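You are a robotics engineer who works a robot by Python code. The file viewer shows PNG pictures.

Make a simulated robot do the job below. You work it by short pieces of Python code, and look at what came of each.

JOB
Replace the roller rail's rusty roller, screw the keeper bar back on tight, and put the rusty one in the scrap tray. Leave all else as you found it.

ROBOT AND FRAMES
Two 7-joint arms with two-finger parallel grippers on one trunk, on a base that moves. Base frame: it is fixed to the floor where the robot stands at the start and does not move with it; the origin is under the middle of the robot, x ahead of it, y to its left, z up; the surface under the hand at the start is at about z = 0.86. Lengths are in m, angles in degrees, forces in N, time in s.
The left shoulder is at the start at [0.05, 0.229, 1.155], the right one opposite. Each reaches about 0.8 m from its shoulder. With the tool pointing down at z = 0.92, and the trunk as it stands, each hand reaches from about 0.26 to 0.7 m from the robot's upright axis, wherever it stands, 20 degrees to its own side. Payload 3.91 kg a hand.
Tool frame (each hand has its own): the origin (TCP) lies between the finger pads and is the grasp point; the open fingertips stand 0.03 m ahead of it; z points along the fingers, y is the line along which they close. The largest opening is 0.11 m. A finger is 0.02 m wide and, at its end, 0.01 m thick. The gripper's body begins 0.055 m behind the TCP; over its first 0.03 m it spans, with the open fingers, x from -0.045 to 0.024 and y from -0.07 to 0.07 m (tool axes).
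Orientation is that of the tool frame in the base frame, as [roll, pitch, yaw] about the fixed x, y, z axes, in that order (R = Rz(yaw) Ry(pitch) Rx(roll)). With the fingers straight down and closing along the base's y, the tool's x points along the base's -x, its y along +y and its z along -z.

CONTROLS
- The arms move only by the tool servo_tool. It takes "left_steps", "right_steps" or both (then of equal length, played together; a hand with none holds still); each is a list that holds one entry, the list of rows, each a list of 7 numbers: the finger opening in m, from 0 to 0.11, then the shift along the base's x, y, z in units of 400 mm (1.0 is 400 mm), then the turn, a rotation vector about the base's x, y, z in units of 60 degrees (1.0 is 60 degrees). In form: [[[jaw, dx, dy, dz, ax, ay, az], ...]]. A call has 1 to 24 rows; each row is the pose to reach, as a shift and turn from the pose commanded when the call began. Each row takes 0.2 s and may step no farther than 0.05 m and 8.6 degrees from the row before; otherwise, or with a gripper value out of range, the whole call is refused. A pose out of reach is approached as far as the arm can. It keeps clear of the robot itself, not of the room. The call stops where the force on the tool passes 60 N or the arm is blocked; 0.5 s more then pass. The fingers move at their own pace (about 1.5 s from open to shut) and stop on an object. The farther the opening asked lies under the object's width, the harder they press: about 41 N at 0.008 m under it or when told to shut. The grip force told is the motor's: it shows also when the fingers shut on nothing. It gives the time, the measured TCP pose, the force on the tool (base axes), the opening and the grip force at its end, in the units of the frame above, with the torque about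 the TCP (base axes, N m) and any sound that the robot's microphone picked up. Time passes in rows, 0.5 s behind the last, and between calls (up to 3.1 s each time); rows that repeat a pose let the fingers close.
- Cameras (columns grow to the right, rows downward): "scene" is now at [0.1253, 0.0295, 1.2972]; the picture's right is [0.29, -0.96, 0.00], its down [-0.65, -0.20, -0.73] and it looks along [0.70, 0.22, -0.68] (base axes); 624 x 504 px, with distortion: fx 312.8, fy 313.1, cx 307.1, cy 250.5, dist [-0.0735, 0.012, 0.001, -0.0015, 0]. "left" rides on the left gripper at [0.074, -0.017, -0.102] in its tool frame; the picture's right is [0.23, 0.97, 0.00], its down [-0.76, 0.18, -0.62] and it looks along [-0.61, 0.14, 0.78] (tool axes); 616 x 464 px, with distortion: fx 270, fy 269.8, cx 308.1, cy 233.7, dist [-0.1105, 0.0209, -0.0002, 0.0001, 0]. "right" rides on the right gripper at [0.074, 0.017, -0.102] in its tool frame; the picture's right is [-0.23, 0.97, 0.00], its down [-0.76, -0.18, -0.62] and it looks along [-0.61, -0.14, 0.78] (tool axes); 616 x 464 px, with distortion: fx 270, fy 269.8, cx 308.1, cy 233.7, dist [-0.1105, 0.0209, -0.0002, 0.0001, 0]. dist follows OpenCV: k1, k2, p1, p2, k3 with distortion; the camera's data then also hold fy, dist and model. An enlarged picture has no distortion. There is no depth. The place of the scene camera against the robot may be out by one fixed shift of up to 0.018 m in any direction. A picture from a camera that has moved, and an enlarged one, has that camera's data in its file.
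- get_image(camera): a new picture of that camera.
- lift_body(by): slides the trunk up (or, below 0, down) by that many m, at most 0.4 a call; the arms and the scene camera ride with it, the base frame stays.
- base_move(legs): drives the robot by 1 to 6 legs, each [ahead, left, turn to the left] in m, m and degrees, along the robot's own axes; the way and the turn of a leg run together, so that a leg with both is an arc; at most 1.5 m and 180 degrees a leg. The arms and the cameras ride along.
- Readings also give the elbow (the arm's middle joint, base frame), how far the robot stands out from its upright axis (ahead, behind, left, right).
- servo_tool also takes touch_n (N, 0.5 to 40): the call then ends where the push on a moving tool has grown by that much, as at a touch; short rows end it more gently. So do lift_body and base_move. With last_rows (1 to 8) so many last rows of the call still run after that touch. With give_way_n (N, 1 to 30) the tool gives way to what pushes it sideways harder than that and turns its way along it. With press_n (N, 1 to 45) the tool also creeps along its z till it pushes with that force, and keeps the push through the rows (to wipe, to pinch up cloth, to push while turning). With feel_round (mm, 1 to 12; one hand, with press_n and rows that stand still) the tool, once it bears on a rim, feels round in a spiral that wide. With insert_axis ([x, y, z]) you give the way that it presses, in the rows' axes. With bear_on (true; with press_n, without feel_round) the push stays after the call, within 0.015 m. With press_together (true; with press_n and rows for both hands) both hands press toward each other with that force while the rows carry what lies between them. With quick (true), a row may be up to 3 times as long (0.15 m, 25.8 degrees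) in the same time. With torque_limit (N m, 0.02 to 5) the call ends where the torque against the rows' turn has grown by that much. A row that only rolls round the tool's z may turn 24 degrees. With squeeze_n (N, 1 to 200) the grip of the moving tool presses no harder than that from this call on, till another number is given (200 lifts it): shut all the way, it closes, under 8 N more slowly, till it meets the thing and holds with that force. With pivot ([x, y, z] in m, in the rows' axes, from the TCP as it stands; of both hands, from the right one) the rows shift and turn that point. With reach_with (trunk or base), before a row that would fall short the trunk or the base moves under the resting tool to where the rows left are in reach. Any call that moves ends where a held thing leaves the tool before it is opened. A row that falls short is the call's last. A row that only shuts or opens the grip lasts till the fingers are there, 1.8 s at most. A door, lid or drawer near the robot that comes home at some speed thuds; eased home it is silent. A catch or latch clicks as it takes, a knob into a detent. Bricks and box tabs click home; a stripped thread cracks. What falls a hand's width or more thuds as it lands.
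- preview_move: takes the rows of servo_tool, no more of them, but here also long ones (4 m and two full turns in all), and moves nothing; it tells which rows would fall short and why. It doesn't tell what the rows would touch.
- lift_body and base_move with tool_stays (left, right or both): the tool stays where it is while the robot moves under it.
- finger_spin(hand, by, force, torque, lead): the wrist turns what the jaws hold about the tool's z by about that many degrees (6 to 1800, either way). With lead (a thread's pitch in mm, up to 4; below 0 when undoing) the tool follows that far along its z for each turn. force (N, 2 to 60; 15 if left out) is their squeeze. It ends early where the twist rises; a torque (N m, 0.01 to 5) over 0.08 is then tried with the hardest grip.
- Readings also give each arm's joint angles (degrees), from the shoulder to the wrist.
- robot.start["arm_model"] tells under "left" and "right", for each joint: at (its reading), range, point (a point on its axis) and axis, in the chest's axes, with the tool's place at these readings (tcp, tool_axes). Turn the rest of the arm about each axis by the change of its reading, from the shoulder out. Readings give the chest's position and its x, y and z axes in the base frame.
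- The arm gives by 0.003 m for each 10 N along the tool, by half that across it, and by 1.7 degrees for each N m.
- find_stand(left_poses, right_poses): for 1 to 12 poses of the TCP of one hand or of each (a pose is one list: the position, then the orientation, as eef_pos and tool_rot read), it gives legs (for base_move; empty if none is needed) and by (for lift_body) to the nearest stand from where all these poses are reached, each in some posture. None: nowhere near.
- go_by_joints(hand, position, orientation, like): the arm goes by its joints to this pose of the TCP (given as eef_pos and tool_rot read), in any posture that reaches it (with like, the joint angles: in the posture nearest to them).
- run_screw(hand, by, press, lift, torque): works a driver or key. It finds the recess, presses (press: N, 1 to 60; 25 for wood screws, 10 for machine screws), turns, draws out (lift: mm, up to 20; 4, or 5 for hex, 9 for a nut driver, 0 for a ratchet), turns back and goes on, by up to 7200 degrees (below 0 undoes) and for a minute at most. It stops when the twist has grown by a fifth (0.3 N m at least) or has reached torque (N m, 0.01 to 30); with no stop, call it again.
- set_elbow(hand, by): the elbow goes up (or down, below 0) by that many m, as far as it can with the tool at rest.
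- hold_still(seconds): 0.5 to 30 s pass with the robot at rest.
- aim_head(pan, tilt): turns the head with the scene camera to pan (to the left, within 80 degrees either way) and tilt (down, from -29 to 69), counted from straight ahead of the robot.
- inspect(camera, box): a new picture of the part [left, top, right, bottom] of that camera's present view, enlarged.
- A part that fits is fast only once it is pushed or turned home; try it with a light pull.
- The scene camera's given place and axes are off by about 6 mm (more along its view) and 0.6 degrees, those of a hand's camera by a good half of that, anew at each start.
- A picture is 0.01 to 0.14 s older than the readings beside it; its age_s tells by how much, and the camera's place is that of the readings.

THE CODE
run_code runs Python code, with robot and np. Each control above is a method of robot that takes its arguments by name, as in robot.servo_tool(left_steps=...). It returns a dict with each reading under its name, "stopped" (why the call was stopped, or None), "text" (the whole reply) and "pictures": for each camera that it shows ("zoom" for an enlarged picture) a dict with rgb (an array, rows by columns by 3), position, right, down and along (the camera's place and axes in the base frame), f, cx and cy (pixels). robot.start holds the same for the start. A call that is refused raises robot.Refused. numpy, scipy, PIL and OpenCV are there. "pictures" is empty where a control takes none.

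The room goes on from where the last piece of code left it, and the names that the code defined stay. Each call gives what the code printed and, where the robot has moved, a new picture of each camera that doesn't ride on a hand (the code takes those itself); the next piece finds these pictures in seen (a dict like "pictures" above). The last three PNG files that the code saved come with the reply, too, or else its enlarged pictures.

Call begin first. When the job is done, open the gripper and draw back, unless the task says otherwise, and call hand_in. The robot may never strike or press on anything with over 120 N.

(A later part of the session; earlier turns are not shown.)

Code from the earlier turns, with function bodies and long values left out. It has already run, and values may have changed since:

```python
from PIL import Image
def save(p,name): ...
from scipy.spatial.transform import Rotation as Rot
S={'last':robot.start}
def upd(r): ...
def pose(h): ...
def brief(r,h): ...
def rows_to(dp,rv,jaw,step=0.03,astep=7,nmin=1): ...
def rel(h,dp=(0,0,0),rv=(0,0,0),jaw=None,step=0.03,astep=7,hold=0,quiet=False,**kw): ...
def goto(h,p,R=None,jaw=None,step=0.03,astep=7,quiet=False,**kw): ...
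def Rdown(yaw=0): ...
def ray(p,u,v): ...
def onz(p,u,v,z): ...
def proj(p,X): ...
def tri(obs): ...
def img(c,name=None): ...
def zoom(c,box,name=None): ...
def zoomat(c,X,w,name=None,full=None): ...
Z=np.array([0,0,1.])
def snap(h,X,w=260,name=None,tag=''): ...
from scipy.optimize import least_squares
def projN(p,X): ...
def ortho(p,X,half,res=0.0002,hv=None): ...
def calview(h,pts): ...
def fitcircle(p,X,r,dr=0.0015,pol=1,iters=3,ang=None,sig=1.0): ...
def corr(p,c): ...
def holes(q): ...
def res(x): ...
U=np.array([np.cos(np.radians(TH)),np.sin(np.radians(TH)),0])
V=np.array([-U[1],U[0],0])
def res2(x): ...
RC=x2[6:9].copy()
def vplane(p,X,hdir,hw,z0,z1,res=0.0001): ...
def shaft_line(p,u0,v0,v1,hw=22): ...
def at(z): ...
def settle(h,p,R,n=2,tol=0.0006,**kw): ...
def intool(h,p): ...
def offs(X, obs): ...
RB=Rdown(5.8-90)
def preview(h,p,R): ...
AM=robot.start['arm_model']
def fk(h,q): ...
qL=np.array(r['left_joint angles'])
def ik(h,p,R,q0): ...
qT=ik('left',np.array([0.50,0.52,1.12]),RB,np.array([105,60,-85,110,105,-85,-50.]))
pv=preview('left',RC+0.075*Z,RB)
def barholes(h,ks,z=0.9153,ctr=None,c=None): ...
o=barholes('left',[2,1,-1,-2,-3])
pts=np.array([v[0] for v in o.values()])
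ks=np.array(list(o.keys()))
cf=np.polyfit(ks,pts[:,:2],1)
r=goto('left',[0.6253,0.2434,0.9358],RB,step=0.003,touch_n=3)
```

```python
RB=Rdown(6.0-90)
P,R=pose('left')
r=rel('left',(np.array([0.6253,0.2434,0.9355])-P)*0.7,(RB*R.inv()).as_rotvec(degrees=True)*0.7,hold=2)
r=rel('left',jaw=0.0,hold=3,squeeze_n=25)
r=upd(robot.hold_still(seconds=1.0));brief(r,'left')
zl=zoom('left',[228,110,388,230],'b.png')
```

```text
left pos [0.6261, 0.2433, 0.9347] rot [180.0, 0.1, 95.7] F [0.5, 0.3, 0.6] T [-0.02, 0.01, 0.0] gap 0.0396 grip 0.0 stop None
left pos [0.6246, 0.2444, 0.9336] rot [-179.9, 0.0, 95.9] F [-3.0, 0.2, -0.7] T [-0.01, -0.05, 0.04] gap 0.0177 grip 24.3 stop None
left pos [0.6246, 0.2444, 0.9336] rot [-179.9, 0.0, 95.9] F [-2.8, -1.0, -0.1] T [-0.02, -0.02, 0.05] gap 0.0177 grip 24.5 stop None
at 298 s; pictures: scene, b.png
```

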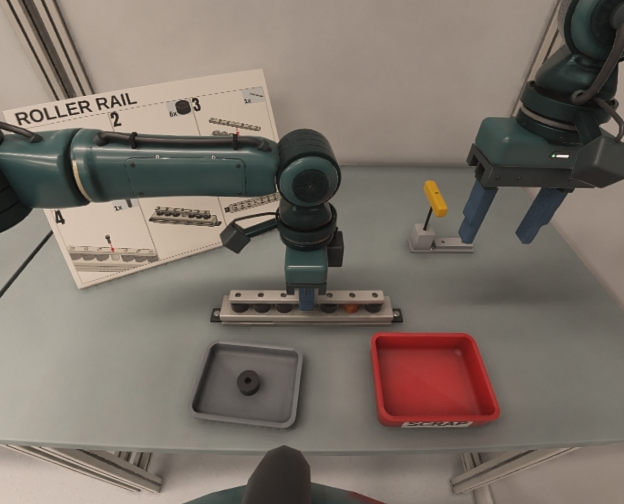

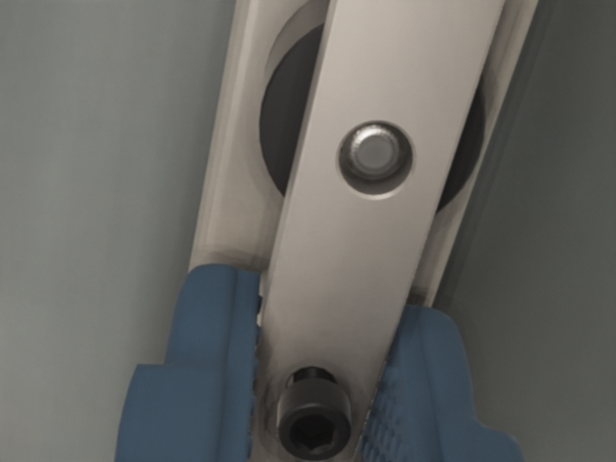

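```python
r=rel('left',[-0.0005,0,0],hold=2)
PB0,RB0=pose('left')
zlB0=zoom('left',[228,40,428,190]); plB0=img('left')
for i in range(3):
    r=rel('left',[0,0,0.003],step=0.0006,touch_n=7,hold=2)
    if r['stopped']:break
zl=zoom('left',[228,110,388,230],'b.png')
zs=zoomat('scene',RC+[-0.012,0.007,0.0],200,'a.png')
```

```text
left pos [0.6246, 0.2444, 0.9336] rot [-179.9, 0.0, 95.9] F [-2.9, 0.2, -0.4] T [0.02, 0.02, 0.03] gap 0.0177 grip 24.5 stop None
left pos [0.6247, 0.2444, 0.9336] rot [-179.8, 0.0, 95.9] F [-0.3, -0.7, 0.6] T [0.03, 0.06, -0.05] gap 0.0177 grip 24.3 stop stopped in row 7 (left hand): the force on the tool changed by as much as was asked; the commanded pose now lies on the row's line, as far along as the tool got
at 300 s; pictures: scene, b.png, a.png
```

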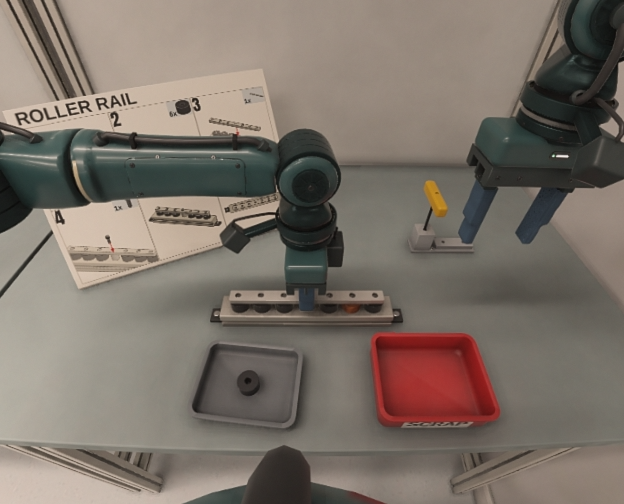

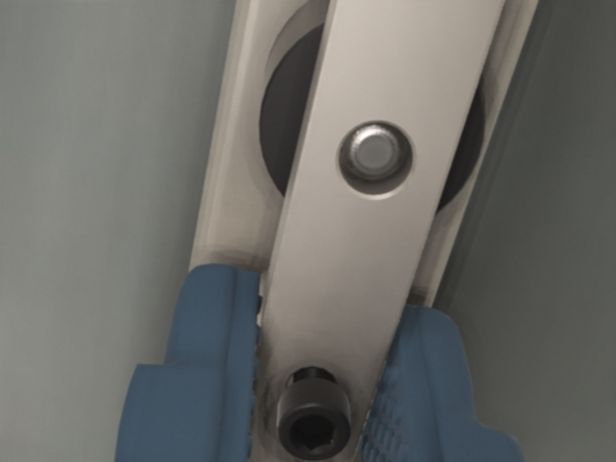

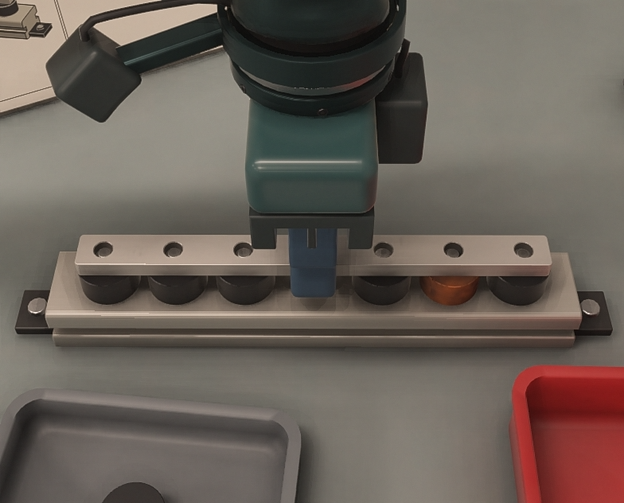

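```python
r=rel('left',jaw=0.028,hold=2)
r=rel('left',[0,0,0.0048],step=0.002,hold=2)
r=rel('left',jaw=0.0,hold=3,squeeze_n=25)
r=upd(robot.hold_still(seconds=1.0));brief(r,'left')
PB0,RB0=pose('left')
zlB0=zoom('left',[228,40,428,190]); plB0=img('left')
for i in range(3):
    r=rel('left',[0,0,0.003],step=0.0006,touch_n=7,hold=2)
    if r['stopped']:break
zl=zoom('left',[228,110,388,230],'b.png')
zs=zoomat('scene',RC+[-0.012,0.007,0.0],200,'a.png')
```

```text
left pos [0.6247, 0.2444, 0.9336] rot [-179.8, 0.0, 95.9] F [-0.1, -0.6, 0.1] T [0.01, 0.0, 0.02] gap 0.0281 grip 0.1 stop None
left pos [0.6246, 0.2449, 0.9399] rot [-179.8, 0.0, 95.9] F [-0.1, 0.1, 0.2] T [0.01, 0.0, -0.02] gap 0.0281 grip 0.1 stop None
left pos [0.6246, 0.2449, 0.9398] rot [-179.8, 0.0, 95.9] F [1.1, -0.2, -0.3] T [-0.01, -0.03, 0.0] gap 0.0177 grip 24.0 stop None
left pos [0.6246, 0.2449, 0.9398] rot [-179.8, 0.0, 95.9] F [0.3, 0.3, 1.6] T [0.01, 0.0, 0.01] gap 0.0177 grip 24.2 stop None
left pos [0.6239, 0.2428, 0.9421] rot [-179.8, 0.0, 95.9] F [0.4, 0.9, -0.9] T [0.01, 0.02, -0.03] gap 0.0177 grip 23.9 stop None
left pos [0.6251, 0.2454, 0.9448] rot [-179.8, 0.0, 95.9] F [0.1, -0.2, -1.9] T [-0.01, 0.03, 0.04] gap 0.0177 grip 24.4 stop None
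left pos [0.6254, 0.244, 0.9471] rot [-179.8, 0.0, 95.9] F [-0.8, 0.6, -0.3] T [0.02, -0.04, -0.05] gap 0.0177 grip 24.3 stop None
at 310 s; pictures: scene, b.png, a.png
```

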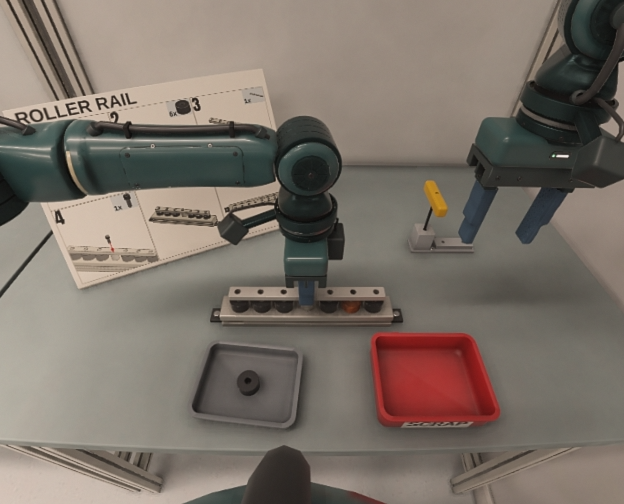

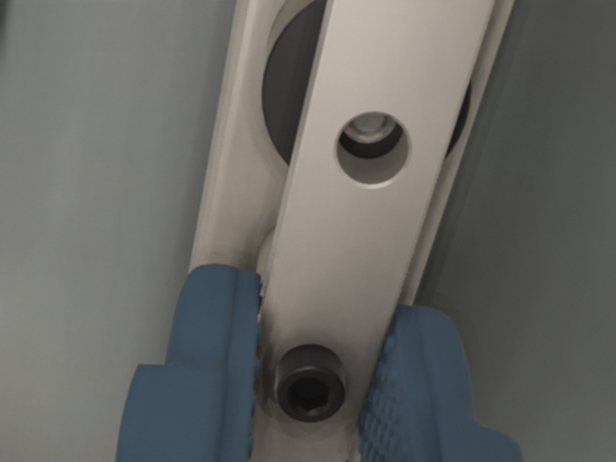

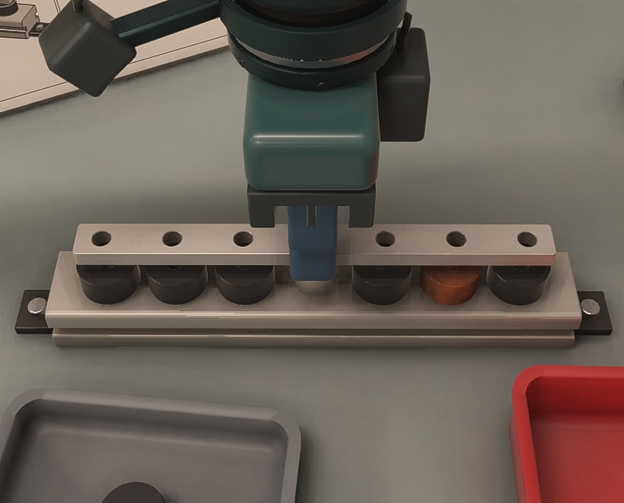

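```python
REF=[]
def refshot():
    P,R=pose('left')
    return dict(P=P,R=R,full=img('left'),zl=zoom('left',[268,30,408,135]),zs=zoom('scene',[206,235,406,396]),zsL=zoom('scene',[210,255,314,339]),zsR=zoom('scene',[300,255,404,339]))
REF.append(refshot())
r=rel('left',[0,0,0.004],step=0.001,touch_n=7,hold=2);REF.append(refshot())
r=rel('left',[0,0,0.05],step=0.006,touch_n=7)
r=goto('left',[0.56,0.50,1.04],step=0.015)
print(r['left_elbow'])
pl=img('left','b.png')
zs=zoomat('scene',RC+[-0.012,0.007,0.0],200,'a.png')
```

```text
left pos [0.625, 0.2432, 0.9525] rot [-179.8, 0.0, 95.9] F [0.4, -0.7, -0.3] T [0.04, 0.01, 0.0] gap 0.0177 grip 24.1 stop None
left pos [0.6247, 0.2435, 1.0042] rot [-179.8, 0.0, 95.9] F [-0.3, -0.5, -1.2] T [0.02, 0.02, 0.0] gap 0.0177 grip 23.5 stop None
left pos [0.5587, 0.5017, 1.0384] rot [-179.8, 0.0, 95.9] F [0.0, -0.2, -1.4] T [0.0, -0.02, -0.01] gap 0.0177 grip 24.4 stop None
[0.359, 0.7224, 1.18]
at 318 s; pictures: scene, b.png, a.png
```

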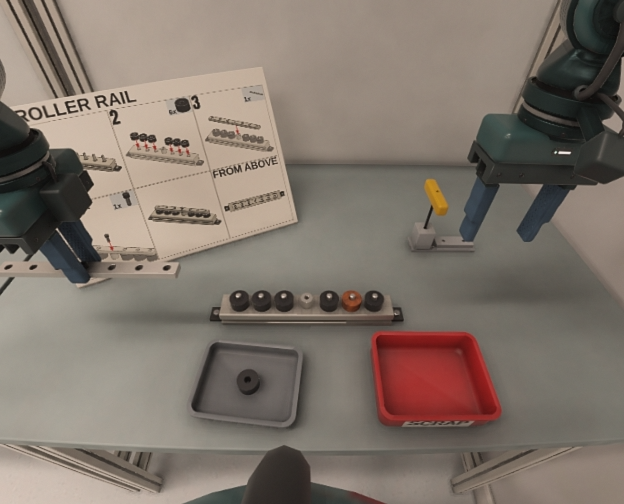

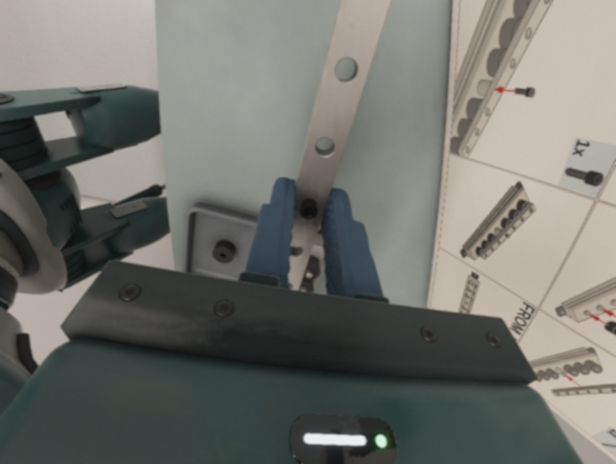

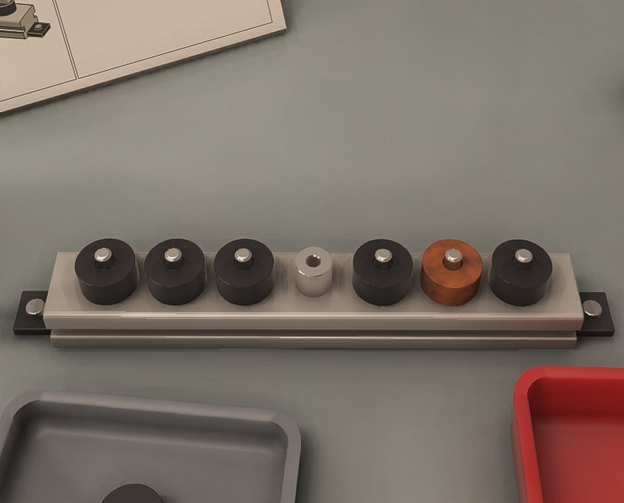

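```python
r=goto('left',[0.53,0.59,1.04],step=0.015)
TH=5.9
U=np.array([np.cos(np.radians(TH)),np.sin(np.radians(TH)),0]);V=np.array([-U[1],U[0],0])
PIN=RC-2*0.0335*V
RR=Rdown(TH-90)
r=goto('right',[PIN[0],PIN[1],1.0],RR,jaw=0.05)
r=goto('right',[PIN[0],PIN[1],0.96],RR,step=0.01)
upd(robot.hold_still(seconds=0.5))
dR=snap('right',[PIN[0],PIN[1],0.91],150,'a.png')
```

```text
left pos [0.5316, 0.5898, 1.0392] rot [-179.8, 0.1, 95.9] F [-0.6, 0.3, -2.1] T [-0.02, 0.01, 0.0] gap 0.0177 grip 23.7 stop None
right pos [0.6316, 0.176, 1.0012] rot [-179.9, 0.3, 95.9] F [0.4, -0.5, 0.0] T [-0.03, -0.01, 0.01] gap 0.05 grip 0.1 stop None
right pos [0.6346, 0.1759, 0.9591] rot [-180.0, -0.3, 96.2] F [-0.6, -0.5, -0.4] T [0.01, 0.02, -0.01] gap 0.05 grip 0.2 stop None
at 325 s; pictures: scene, a.png
```

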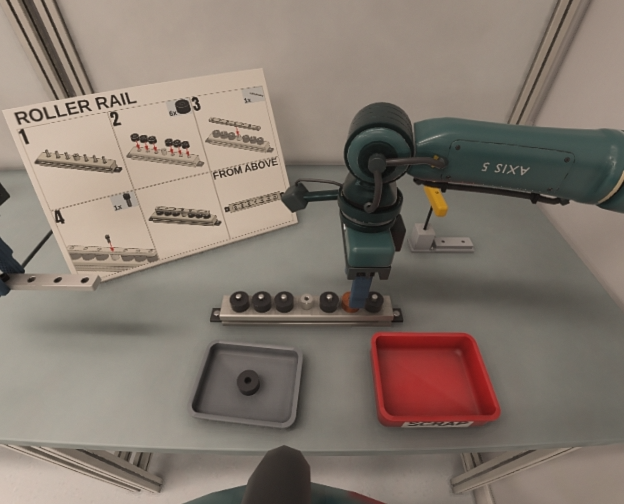

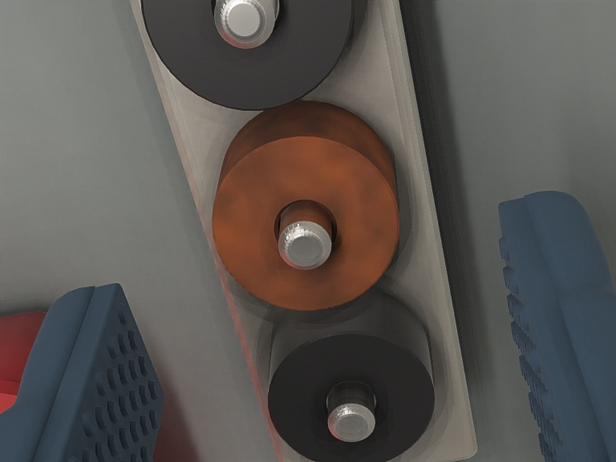

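```python
zc=corr(dR['z'],'right')
X=onz(zc,306,223,0.9063);print(X, onz(zc,305,247,0.9135), np.linalg.norm(onz(zc,213,223,0.9063)-onz(zc,399,223,0.9063)))
PIN[:2]=(X[:2]+PIN[:2])/2;print(PIN)
r=goto('right',[PIN[0],PIN[1],0.9255],RR,step=0.003,touch_n=3)
r=rel('right',jaw=0.0,hold=3,squeeze_n=20)
r=upd(robot.hold_still(seconds=0.8));brief(r,'right')
PR0,RR0=pose('right')
zR0=zoom('right',[228,130,388,250],'a.png')
r=rel('right',[0,0,0.03],step=0.0015,touch_n=8)
zR1=zoom('right',[228,130,388,250],'b.png')
```

```text
[0.6336 0.1764 0.9063] [0.6335 0.1759 0.9135] 0.028715932326637023
[0.6329 0.1766 0.9154]
right pos [0.6319, 0.178, 0.9258] rot [180.0, 0.2, 95.5] F [0.5, -0.4, -0.4] T [0.01, 0.0, 0.03] gap 0.05 grip 0.1 stop None
right pos [0.6314, 0.1781, 0.9257] rot [180.0, 0.2, 95.5] F [-0.1, -0.6, -0.4] T [0.02, 0.02, 0.01] gap 0.0282 grip 19.7 stop None
right pos [0.6314, 0.1781, 0.9257] rot [180.0, 0.2, 95.5] F [0.5, -0.7, 0.6] T [-0.03, 0.0, 0.01] gap 0.0282 grip 19.5 stop None
right pos [0.6315, 0.179, 0.9563] rot [180.0, 0.2, 95.5] F [0.6, 0.4, -0.5] T [0.01, -0.05, -0.01] gap 0.0282 grip 20.1 stop None
at 335 s; pictures: scene, a.png, b.png
```

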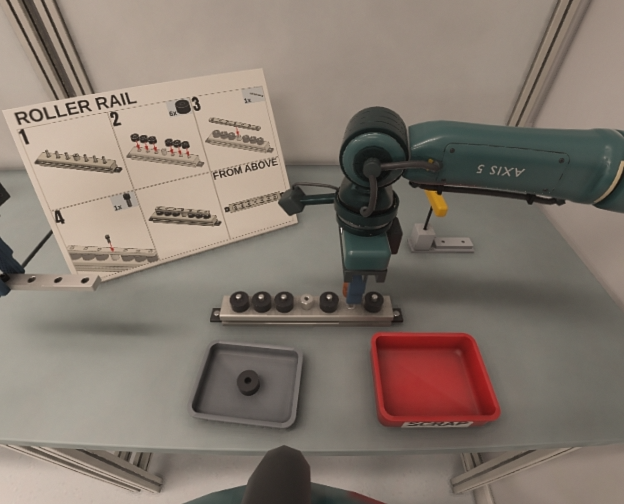

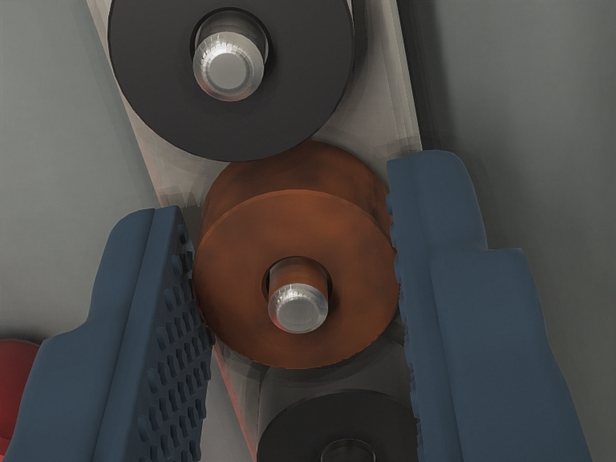

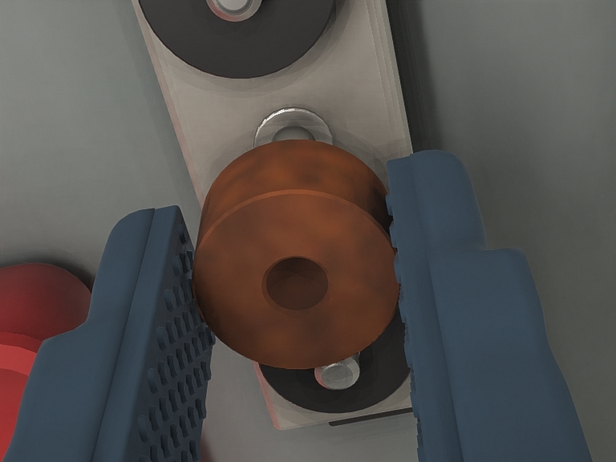

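```python
sc=img('scene');off=np.array([0.6254,0.2434,0.9075])-onz(sc,306.5,298,0.9075);print(off)
cs=np.array([onz(sc,u,v,0.893)+off for u,v in[(372,333),(468,333),(502,420),(378,421)]]);print(cs,cs.mean(0))
ST=cs.mean(0)+0.015*V+0.005*U
q=ik('right',np.array([ST[0],ST[1],0.98]),RR,np.array(r['right_joint angles']));print(q,fk('right',q)[2][3]@V)
q=ik('right',np.array([ST[0],ST[1],0.90]),RR,np.array(r['right_joint angles']));print(q,fk('right',q)[2][3]@V)
r=rel('right',[0,0,0.025])
r=goto('right',[0.58,0.14,0.98],RR,step=0.015);print(r['right_elbow']@V,r['stands out'])
if r['stands out'][3]<0.49:
    r=goto('right',[ST[0],ST[1],0.97],RR,step=0.012);print(r['right_elbow']@V,r['stands out'])
img('right','a.png');
```

```text
[ 0.0111 -0.0073  0.    ]
[[ 0.5861  0.1465  0.893 ]
 [ 0.5994  0.0093  0.893 ]
 [ 0.4838 -0.0053  0.893 ]
 [ 0.4706  0.1422  0.893 ]] [0.535  0.0732 0.893 ]
[ 95.9135  49.1453 -90.421  135.0087 -84.4     90.1266  -3.5095] -0.2653591196773527
[ 86.5266  48.5445 -99.0679 134.0818 -99.8241  83.2609  -3.0662] -0.2631985543275742
right pos [0.6345, 0.1791, 0.9808] rot [-179.9, 0.2, 95.5] F [-0.7, -0.7, -0.5] T [0.0, -0.01, -0.02] gap 0.0282 grip 19.9 stop None
right pos [0.5758, 0.1406, 0.9806] rot [179.7, 0.0, 96.1] F [0.3, 0.2, -0.8] T [-0.02, 0.0, -0.01] gap 0.0282 grip 20.1 stop None
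-0.22009794842935235 [0.415, 0.295, 0.592, 0.46]
right pos [0.542, 0.0872, 0.9691] rot [-179.8, -0.1, 95.5] F [-0.7, 0.3, -2.0] T [-0.01, -0.05, -0.01] gap 0.0282 grip 20.1 stop None
-0.2690374421494153 [0.415, 0.295, 0.592, 0.51]
at 339 s; pictures: scene, a.png
```

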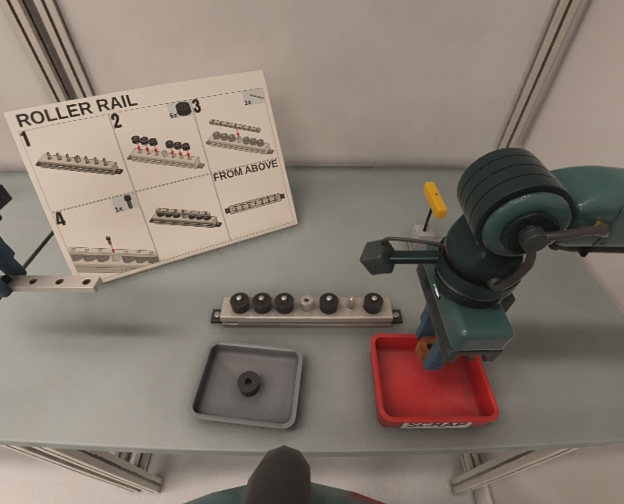

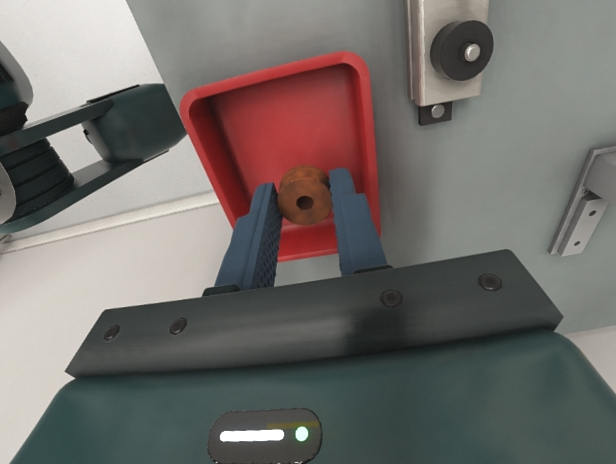

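```python
r=goto('right',[0.538,0.085,0.915],RR,step=0.008,touch_n=4)
if not r['stopped']: r=rel('right',[0,0,-0.025],step=0.0015,touch_n=2.5)
ZS=pose('right')[0][2];print(ZS,r['stands out'])
if r['stopped']:
    r=rel('right',jaw=0.042,hold=3)
    r=rel('right',[0,0,0.08],step=0.012)
img('right','a.png');
```

```text
right pos [0.5383, 0.0823, 0.9142] rot [179.7, -0.2, 96.0] F [-0.1, 0.0, -1.4] T [0.0, 0.02, -0.02] gap 0.0282 grip 19.8 stop None
right pos [0.5364, 0.0848, 0.8983] rot [179.7, -0.1, 96.0] F [0.1, -0.1, -0.9] T [0.0, 0.0, 0.01] gap 0.0282 grip 19.7 stop stopped in row 13 (right hand): the force on the tool changed by as much as was asked; the commanded pose now lies on the row's line, as far along as the tool got
0.8983 [0.415, 0.295, 0.592, 0.514]
right pos [0.5364, 0.0848, 0.8983] rot [179.7, -0.1, 96.0] F [-0.7, -0.9, 0.4] T [-0.01, -0.01, 0.07] gap 0.0424 grip 0.0 stop None
right pos [0.5347, 0.084, 0.9805] rot [179.7, -0.1, 96.0] F [0.3, 0.6, 0.1] T [0.03, 0.0, 0.01] gap 0.0424 grip 0.0 stop None
at 347 s; pictures: scene, a.png
```

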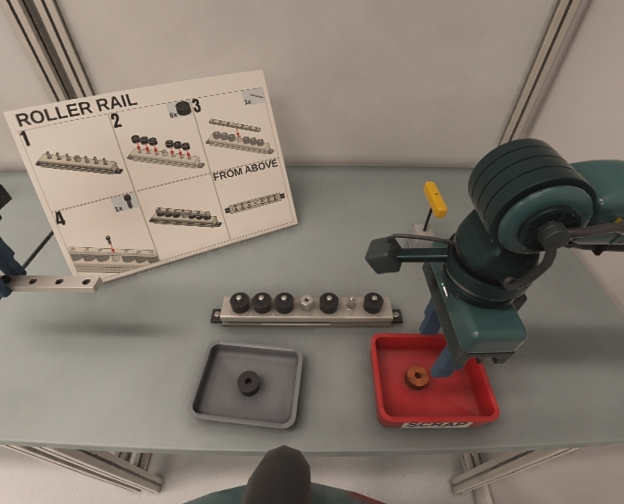

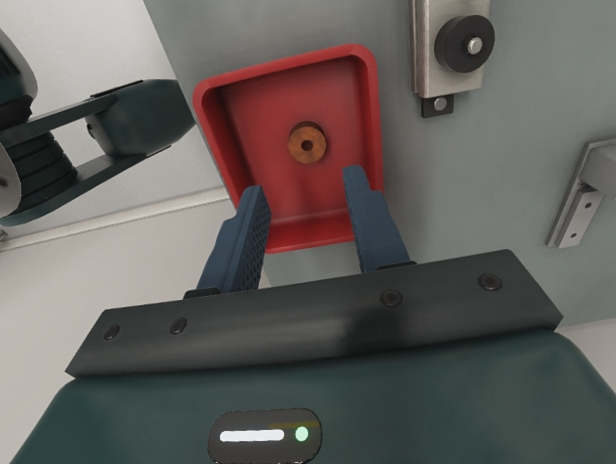

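```python
sc=img('scene');NR=onz(sc,248.5,380,0.879)+off;print(NR)
pv=preview('right',[NR[0],NR[1],0.97],RR);print(pv)
if 'every row' in pv:
    r=goto('right',[NR[0],NR[1],0.975],RR,jaw=0.05,step=0.02);print(r['right_joint angles'],r['right_elbow'])
    r=goto('right',[NR[0],NR[1],0.935],RR,step=0.008,touch_n=4)
    upd(robot.hold_still(seconds=0.5))
    dN=snap('right',NR,150,'a.png');save(dN['full'],'b.png')
```

```text
[0.508  0.3063 0.879 ]
every row is in reach
right pos [0.5081, 0.3067, 0.9733] rot [-179.6, 0.3, 96.0] F [-0.4, -0.3, 0.5] T [0.01, 0.01, 0.0] gap 0.0502 grip 0.2 stop None
[94.9, 3.3, -90.4, 107.8, -85.0, 88.6, 14.9] [0.5967, 0.0194, 1.1715]
right pos [0.5103, 0.3058, 0.9351] rot [179.9, 0.1, 96.0] F [-0.9, 0.3, 0.5] T [0.02, -0.02, 0.0] gap 0.0502 grip 0.1 stop None
at 353 s; pictures: scene, a.png, b.png
```

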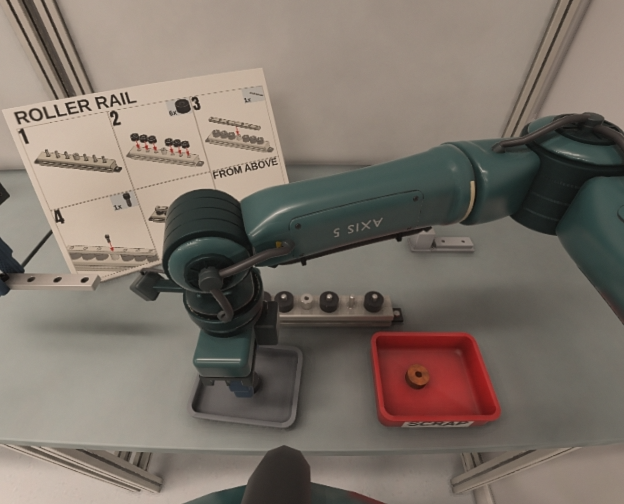

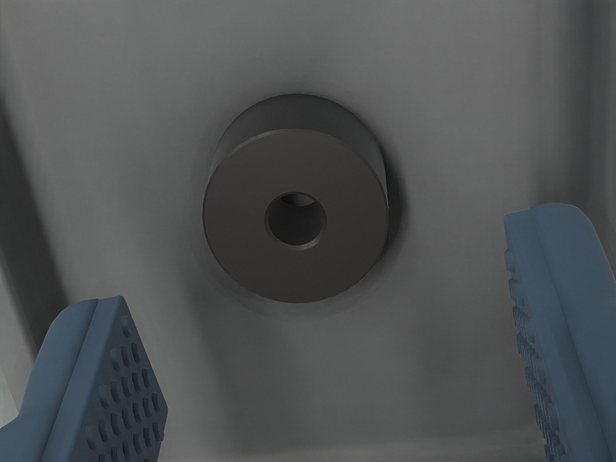

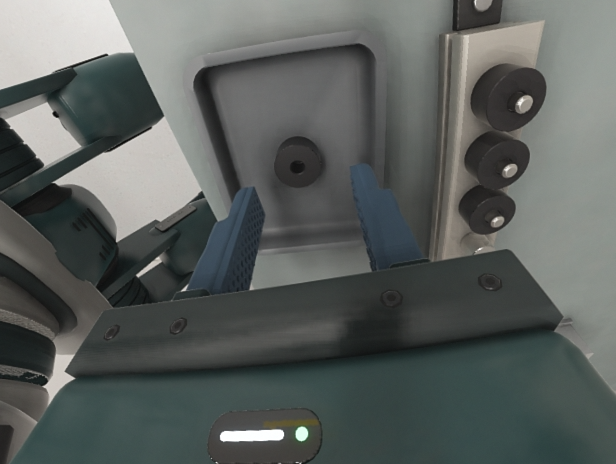

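```python
zc=corr(dN['z'],'right');X=onz(zc,295.5,219,0.879);print(X,np.linalg.norm(onz(zc,204,217,0.879)-onz(zc,387,217,0.879)))
P,R=pose('right')
r=rel('right',[X[0]-P[0],X[1]-P[1],0.8985-P[2]],step=0.003,touch_n=3)
zN=zoom('right',[228,130,388,250],'a.png')
print(onz(corr(zN,'right'),298,283,0.879))
```

```text
[0.5077 0.3086 0.879 ] 0.028306498720752887
right pos [0.5067, 0.309, 0.8973] rot [179.9, 0.0, 96.0] F [0.2, 0.4, -0.7] T [-0.02, -0.01, 0.0] gap 0.0502 grip 0.1 stop None
[0.5095 0.309  0.879 ]
at 356 s; pictures: scene, a.png
```

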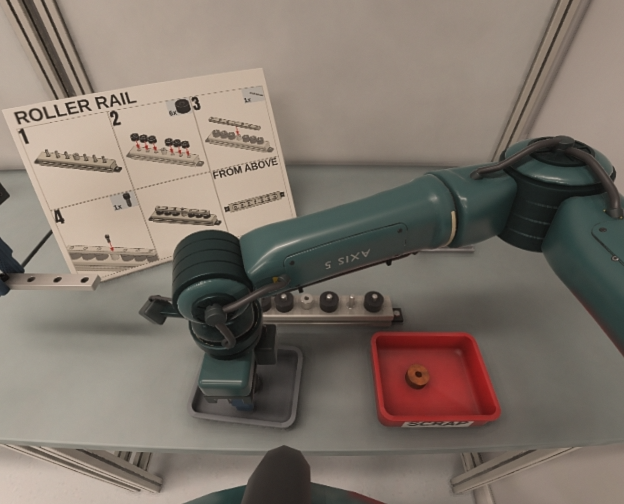

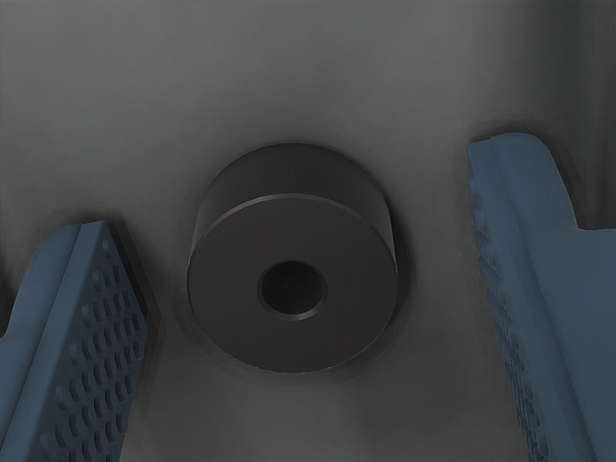

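```python
r=rel('right',jaw=0.0,hold=3,squeeze_n=20)
r=upd(robot.hold_still(seconds=0.6));brief(r,'right')
r=rel('right',[0,0,0.08],step=0.01)
r=goto('right',[0.6322,0.1775,0.975],RR,step=0.02)
r=goto('right',[0.6322,0.1775,0.9545],RR,step=0.005,touch_n=3)
upd(robot.hold_still(seconds=0.5))
zN=zoom('right',[228,130,388,250],'a.png')
zs=zoomat('scene',PIN+[-0.011,0.007,0.0],80,'b.png')
```

```text
right pos [0.5065, 0.3091, 0.8973] rot [179.5, 0.0, 96.0] F [-0.2, -0.2, 0.3] T [-0.01, 0.0, 0.04] gap 0.0283 grip 19.8 stop None
right pos [0.5065, 0.3091, 0.8973] rot [179.5, 0.0, 96.0] F [0.2, -0.4, -1.1] T [-0.01, 0.02, -0.03] gap 0.0283 grip 19.9 stop None
right pos [0.5069, 0.309, 0.9796] rot [179.5, 0.0, 96.0] F [-0.5, 0.1, -1.0] T [0.01, 0.01, 0.01] gap 0.0283 grip 19.6 stop None
right pos [0.6325, 0.1771, 0.9744] rot [179.9, -0.1, 95.9] F [-0.6, 0.3, -0.3] T [0.0, 0.01, 0.03] gap 0.0283 grip 19.4 stop None
right pos [0.6311, 0.1769, 0.9528] rot [179.9, -0.1, 95.9] F [-0.3, 0.5, -1.1] T [-0.01, 0.01, 0.01] gap 0.0283 grip 19.3 stop None
at 364 s; pictures: scene, a.png, b.png
```

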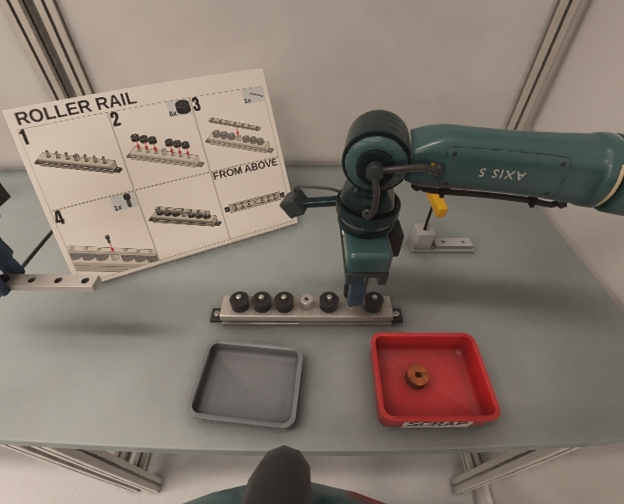

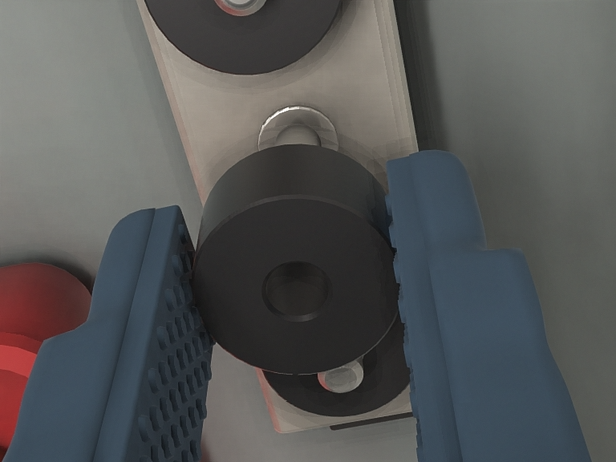

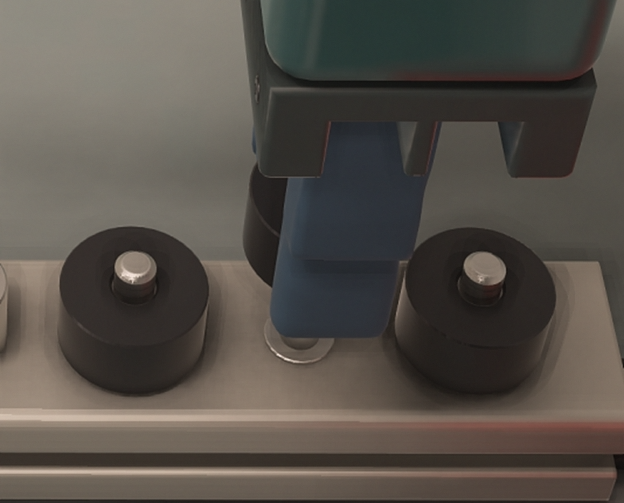

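```python
def bore_vs_pin(show=True):
    P,R=pose('right');zb=zoom('right',[228,100,388,260]);zb=corr(zb,'right')
    zt=P[2]-0.0183
    B,rb,qb=fitcircle(zb,onz(corr(zoom('right',[228,130,388,250]),'right'),296,289,zt),0.0143,0.0012,pol=0)
    return zb,B,rb,qb
zb,B,rb,qb=bore_vs_pin();print(B,rb,qb)
zc=corr(zN,'right');P,R=pose('right')
print('bore',onz(zc,296,291,P[2]-0.0183),'collar',onz(zc,298,142,0.8903),'next pin',onz(zc,342,378,0.9135)+0.0335*V)
z0c=corr(zR0,'right');print('ref bore',onz(z0c,297,283,0.9063),'pin',onz(z0c,298,311,0.9135),'prev pin',onz(z0c,227,69,0.9135)-0.0335*V)
save(zb,'a.png');print(zb['rgb'].shape)
```

```text
[0.6325 0.1757 0.9346] 0.014496842163509197 0.4222222222222222
bore [0.6323 0.1756 0.9346] collar [0.6324 0.1774 0.8903] next pin [0.6325 0.1772 0.9135]
ref bore [0.6333 0.1767 0.9063] pin [0.6335 0.1769 0.9135] prev pin [0.6336 0.1764 0.9135]
(462, 616, 3)
at 364 s; pictures: a.png
```

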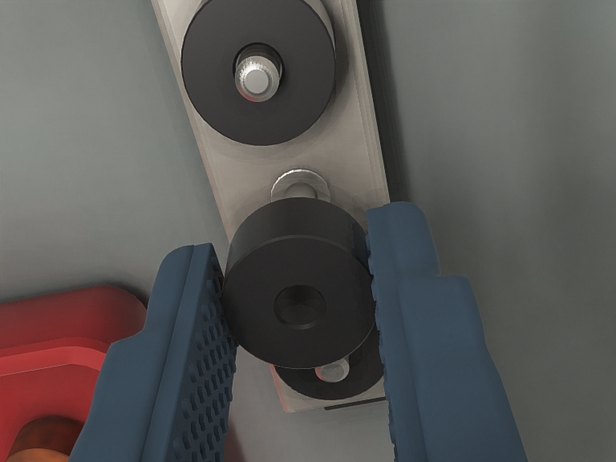

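```python
r=rel('right',[0.0,0.0015,-0.003],step=0.001,hold=2,touch_n=3)
P,R=pose('right')
zN=zoom('right',[228,100,388,260],'a.png');zc=corr(zN,'right')
Bx=onz(zc,298,306,P[2]-0.0183)
Xp=fitcircle(zc,PIN*[1,1,0]+0.0335*V+[0,0,0.9135],0.004,0.001,pol=-1);print(Xp)
print('bore',Bx,'pin',Xp[0]-0.0335*V)
```

```text
right pos [0.6321, 0.1782, 0.95] rot [179.9, -0.1, 95.9] F [0.0, 0.8, -0.6] T [0.02, 0.0, 0.02] gap 0.0283 grip 19.6 stop None
(array([0.6302, 0.2103, 0.9135]), np.float64(0.0039662718216639985), 0.9888888888888889)
bore [0.6332 0.178  0.9317] pin [0.6336 0.177  0.9135]
at 366 s; pictures: scene, a.png
```

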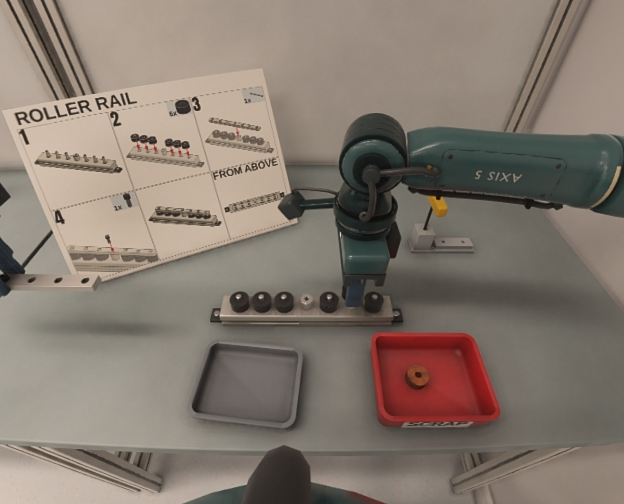

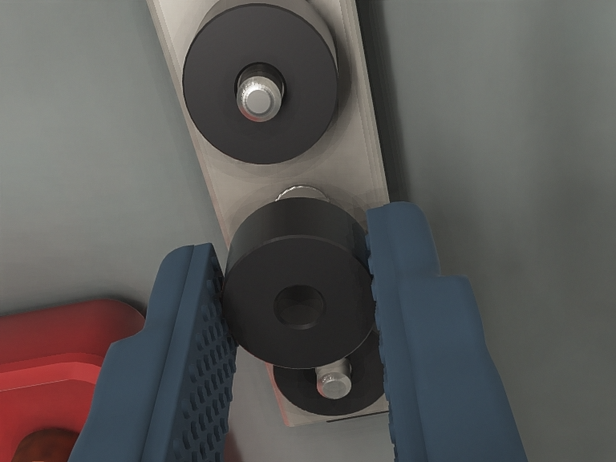

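```python
r=rel('right',[0.0002,-0.0006,-0.001],hold=1)
r=rel('right',[0,0,-0.028],step=0.0012,touch_n=4)
zN=zoom('right',[228,100,388,260],'a.png')
```

```text
right pos [0.6321, 0.1783, 0.9499] rot [179.9, -0.1, 95.9] F [-0.1, -0.1, 0.2] T [0.0, -0.04, 0.0] gap 0.0283 grip 19.0 stop None
right pos [0.6313, 0.1784, 0.9465] rot [179.9, 0.0, 95.9] F [-1.1, -0.6, -0.2] T [0.01, -0.01, 0.0] gap 0.0283 grip 20.5 stop stopped in row 6 (right hand): the force on the tool changed by as much as was asked; the commanded pose now lies on the row's line, as far along as the tool got
at 368 s; pictures: scene, a.png
```

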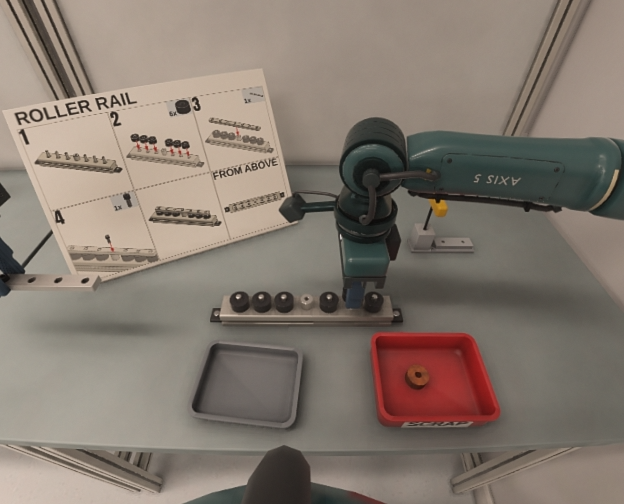

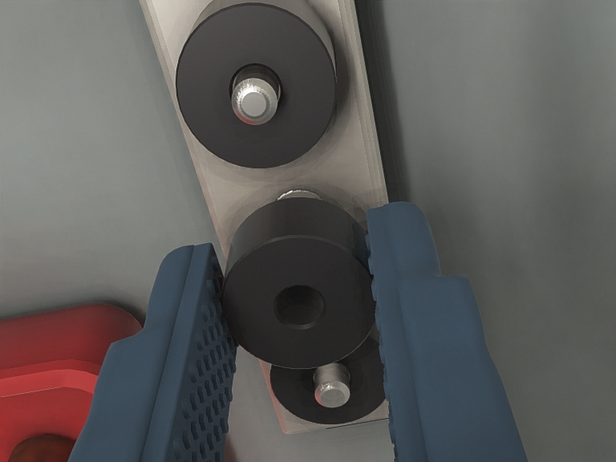

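```python
def roller_off(name='a.png'):
    P,R=pose('right');zN=zoom('right',[228,100,388,260],name);zc=corr(zN,'right')
    Bx=onz(zc,299,306.5,P[2]-0.0183)
    out=[]
    for k in(1,-1):
        best=None
        for dx in(-1,0,1):
            for dy in(-1,0,1):
                o=fitcircle(zc,PIN*[1,1,0]+k*0.0335*V+[dx*1e-3,dy*1e-3,0.9125],0.004,0.001,pol=-1)
                if abs(o[1]-0.004)<0.0003 and(best is None or o[2]>best[2]):best=o
        print(k,best);out.append(best[0])
    print('sep',np.linalg.norm(out[0]-out[1]))
    d=(out[0]+out[1])/2-Bx;print('bore',Bx,'pin-bore mm',d[:2]*1000);return d
d=roller_off()
def _ref(z):
    zc=corr(z,'right');return zc
z0c=corr(zR0,'right');print('ref: pin fit',fitcircle(z0c,[0.6335,0.1769,0.9125],0.004,0.001,pol=-1),'bore',onz(z0c,297,283,0.9063+0.001))
```

```text
1 (array([0.6296, 0.2089, 0.9125]), np.float64(0.0040060513915909455), 0.9666666666666667)
-1 (array([0.6364, 0.1422, 0.9125]), np.float64(0.0040150851984163205), 0.7777777777777778)
sep 0.06698942367870492
bore [0.6334 0.1762 0.9282] pin-bore mm [-0.4401 -0.6566]
ref: pin fit (array([0.6334, 0.1767, 0.9125]), np.float64(0.003961297920429778), 0.9111111111111111) bore [0.6334 0.1773 0.9073]
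at 368 s; pictures: a.png
```

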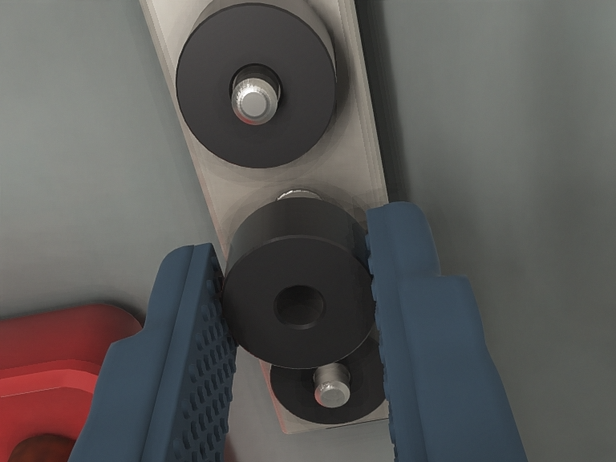

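```python
r=rel('right',[-0.0005,-0.0008,0.0003],hold=2)
r=rel('right',[0,0,-0.023],step=0.001,touch_n=6)
zN=zoom('right',[228,100,388,260],'a.png')
```

```text
right pos [0.6311, 0.1784, 0.9468] rot [179.9, -0.1, 95.9] F [0.4, 0.3, -0.8] T [-0.02, -0.01, -0.01] gap 0.0283 grip 19.7 stop None
right pos [0.6317, 0.1786, 0.9254] rot [179.9, 0.0, 95.8] F [-0.6, -1.9, 1.5] T [-0.06, -0.02, 0.01] gap 0.0283 grip 19.6 stop None
at 374 s; pictures: scene, a.png
```

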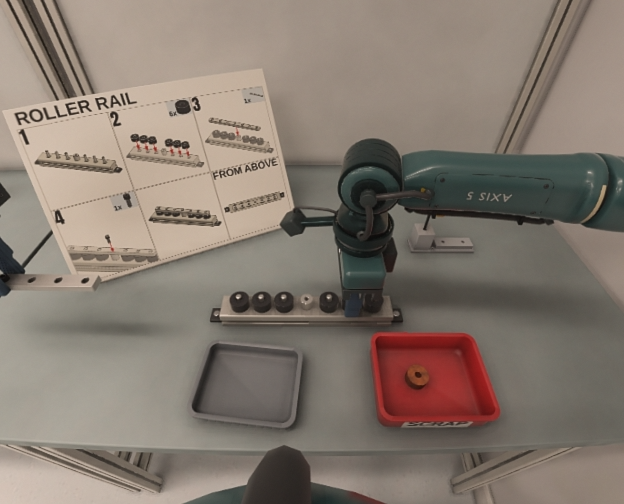

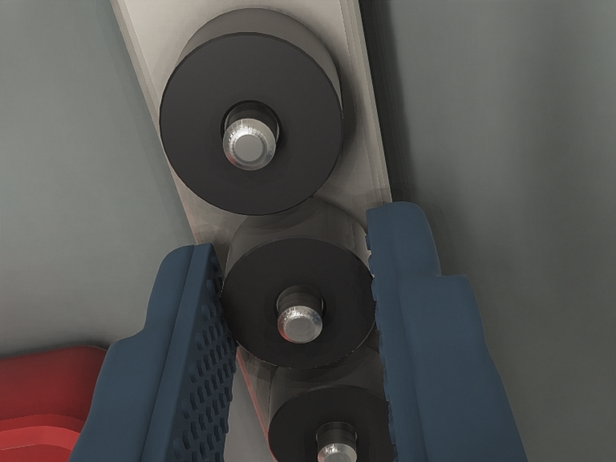

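```python
r=rel('right',[0,0,-0.003],step=0.0005,touch_n=3)
r=rel('right',jaw=0.048,hold=3)
r=rel('right',[0,0,0.08],step=0.01,squeeze_n=200)
r=goto('right',RC-0.22*V+0.0*U+0.16*Z,Rdown(TH),jaw=0.05);print(r['stands out'])
zs=zoom('scene',[206,235,406,396],'a.png')
Rref=REF[1]['R'];Pref=np.mean([REF[0]['P'],REF[1]['P'],PB0],0);print(Pref)
r=goto('left',[Pref[0],Pref[1],1.02],Rref,step=0.015)
r=goto('left',[Pref[0],Pref[1],0.975],Rref,step=0.008)
r=goto('left',[Pref[0],Pref[1],0.9535],Rref,step=0.003,touch_n=3)
upd(robot.hold_still(seconds=0.5))
cur=refshot()
Image.fromarray(np.vstack([np.hstack([d_['zl']['rgb'] for d_ in(REF[1],cur)])])).save('b.png')
Image.fromarray(np.vstack([np.hstack([d_['zsL']['rgb'],d_['zsR']['rgb']]) for d_ in(REF[1],cur)])).save('c.png')
```

```text
right pos [0.6317, 0.1785, 0.9254] rot [179.9, -0.1, 95.9] F [0.3, -1.0, 0.7] T [-0.01, -0.02, 0.01] gap 0.0283 grip 19.7 stop stopped in row 3 (right hand): the force on the tool changed by as much as was asked; the commanded pose now lies on the row's line, as far along as the tool got
right pos [0.6312, 0.1787, 0.9238] rot [-179.5, -0.1, 96.0] F [-0.2, 0.1, -0.6] T [-0.01, 0.03, -0.03] gap 0.048 grip 0.1 stop None
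right pos [0.6322, 0.1778, 1.0048] rot [-179.5, -0.1, 96.0] F [-0.2, 0.1, 0.0] T [0.0, -0.02, -0.02] gap 0.048 grip 0.0 stop None
right pos [0.6459, 0.0249, 1.0743] rot [179.5, -0.3, -174.1] F [-0.3, -1.2, 0.4] T [0.02, 0.01, -0.02] gap 0.0501 grip 0.0 stop None
[0.455, 0.295, 0.591, 0.533]
[0.625  0.244  0.9465]
left pos [0.6269, 0.245, 1.0177] rot [-179.8, 0.1, 96.0] F [-0.2, 0.1, -0.3] T [0.0, -0.02, 0.01] gap 0.0177 grip 24.0 stop None
left pos [0.622, 0.2448, 0.9761] rot [-179.8, 0.1, 96.0] F [0.2, -0.3, 0.0] T [0.01, -0.02, -0.03] gap 0.0177 grip 23.7 stop None
left pos [0.6276, 0.2437, 0.9534] rot [-179.7, 0.1, 96.0] F [-0.1, 0.3, -0.6] T [0.0, 0.01, -0.01] gap 0.0177 grip 23.9 stop None
at 391 s; pictures: scene, a.png, b.png, c.png
```

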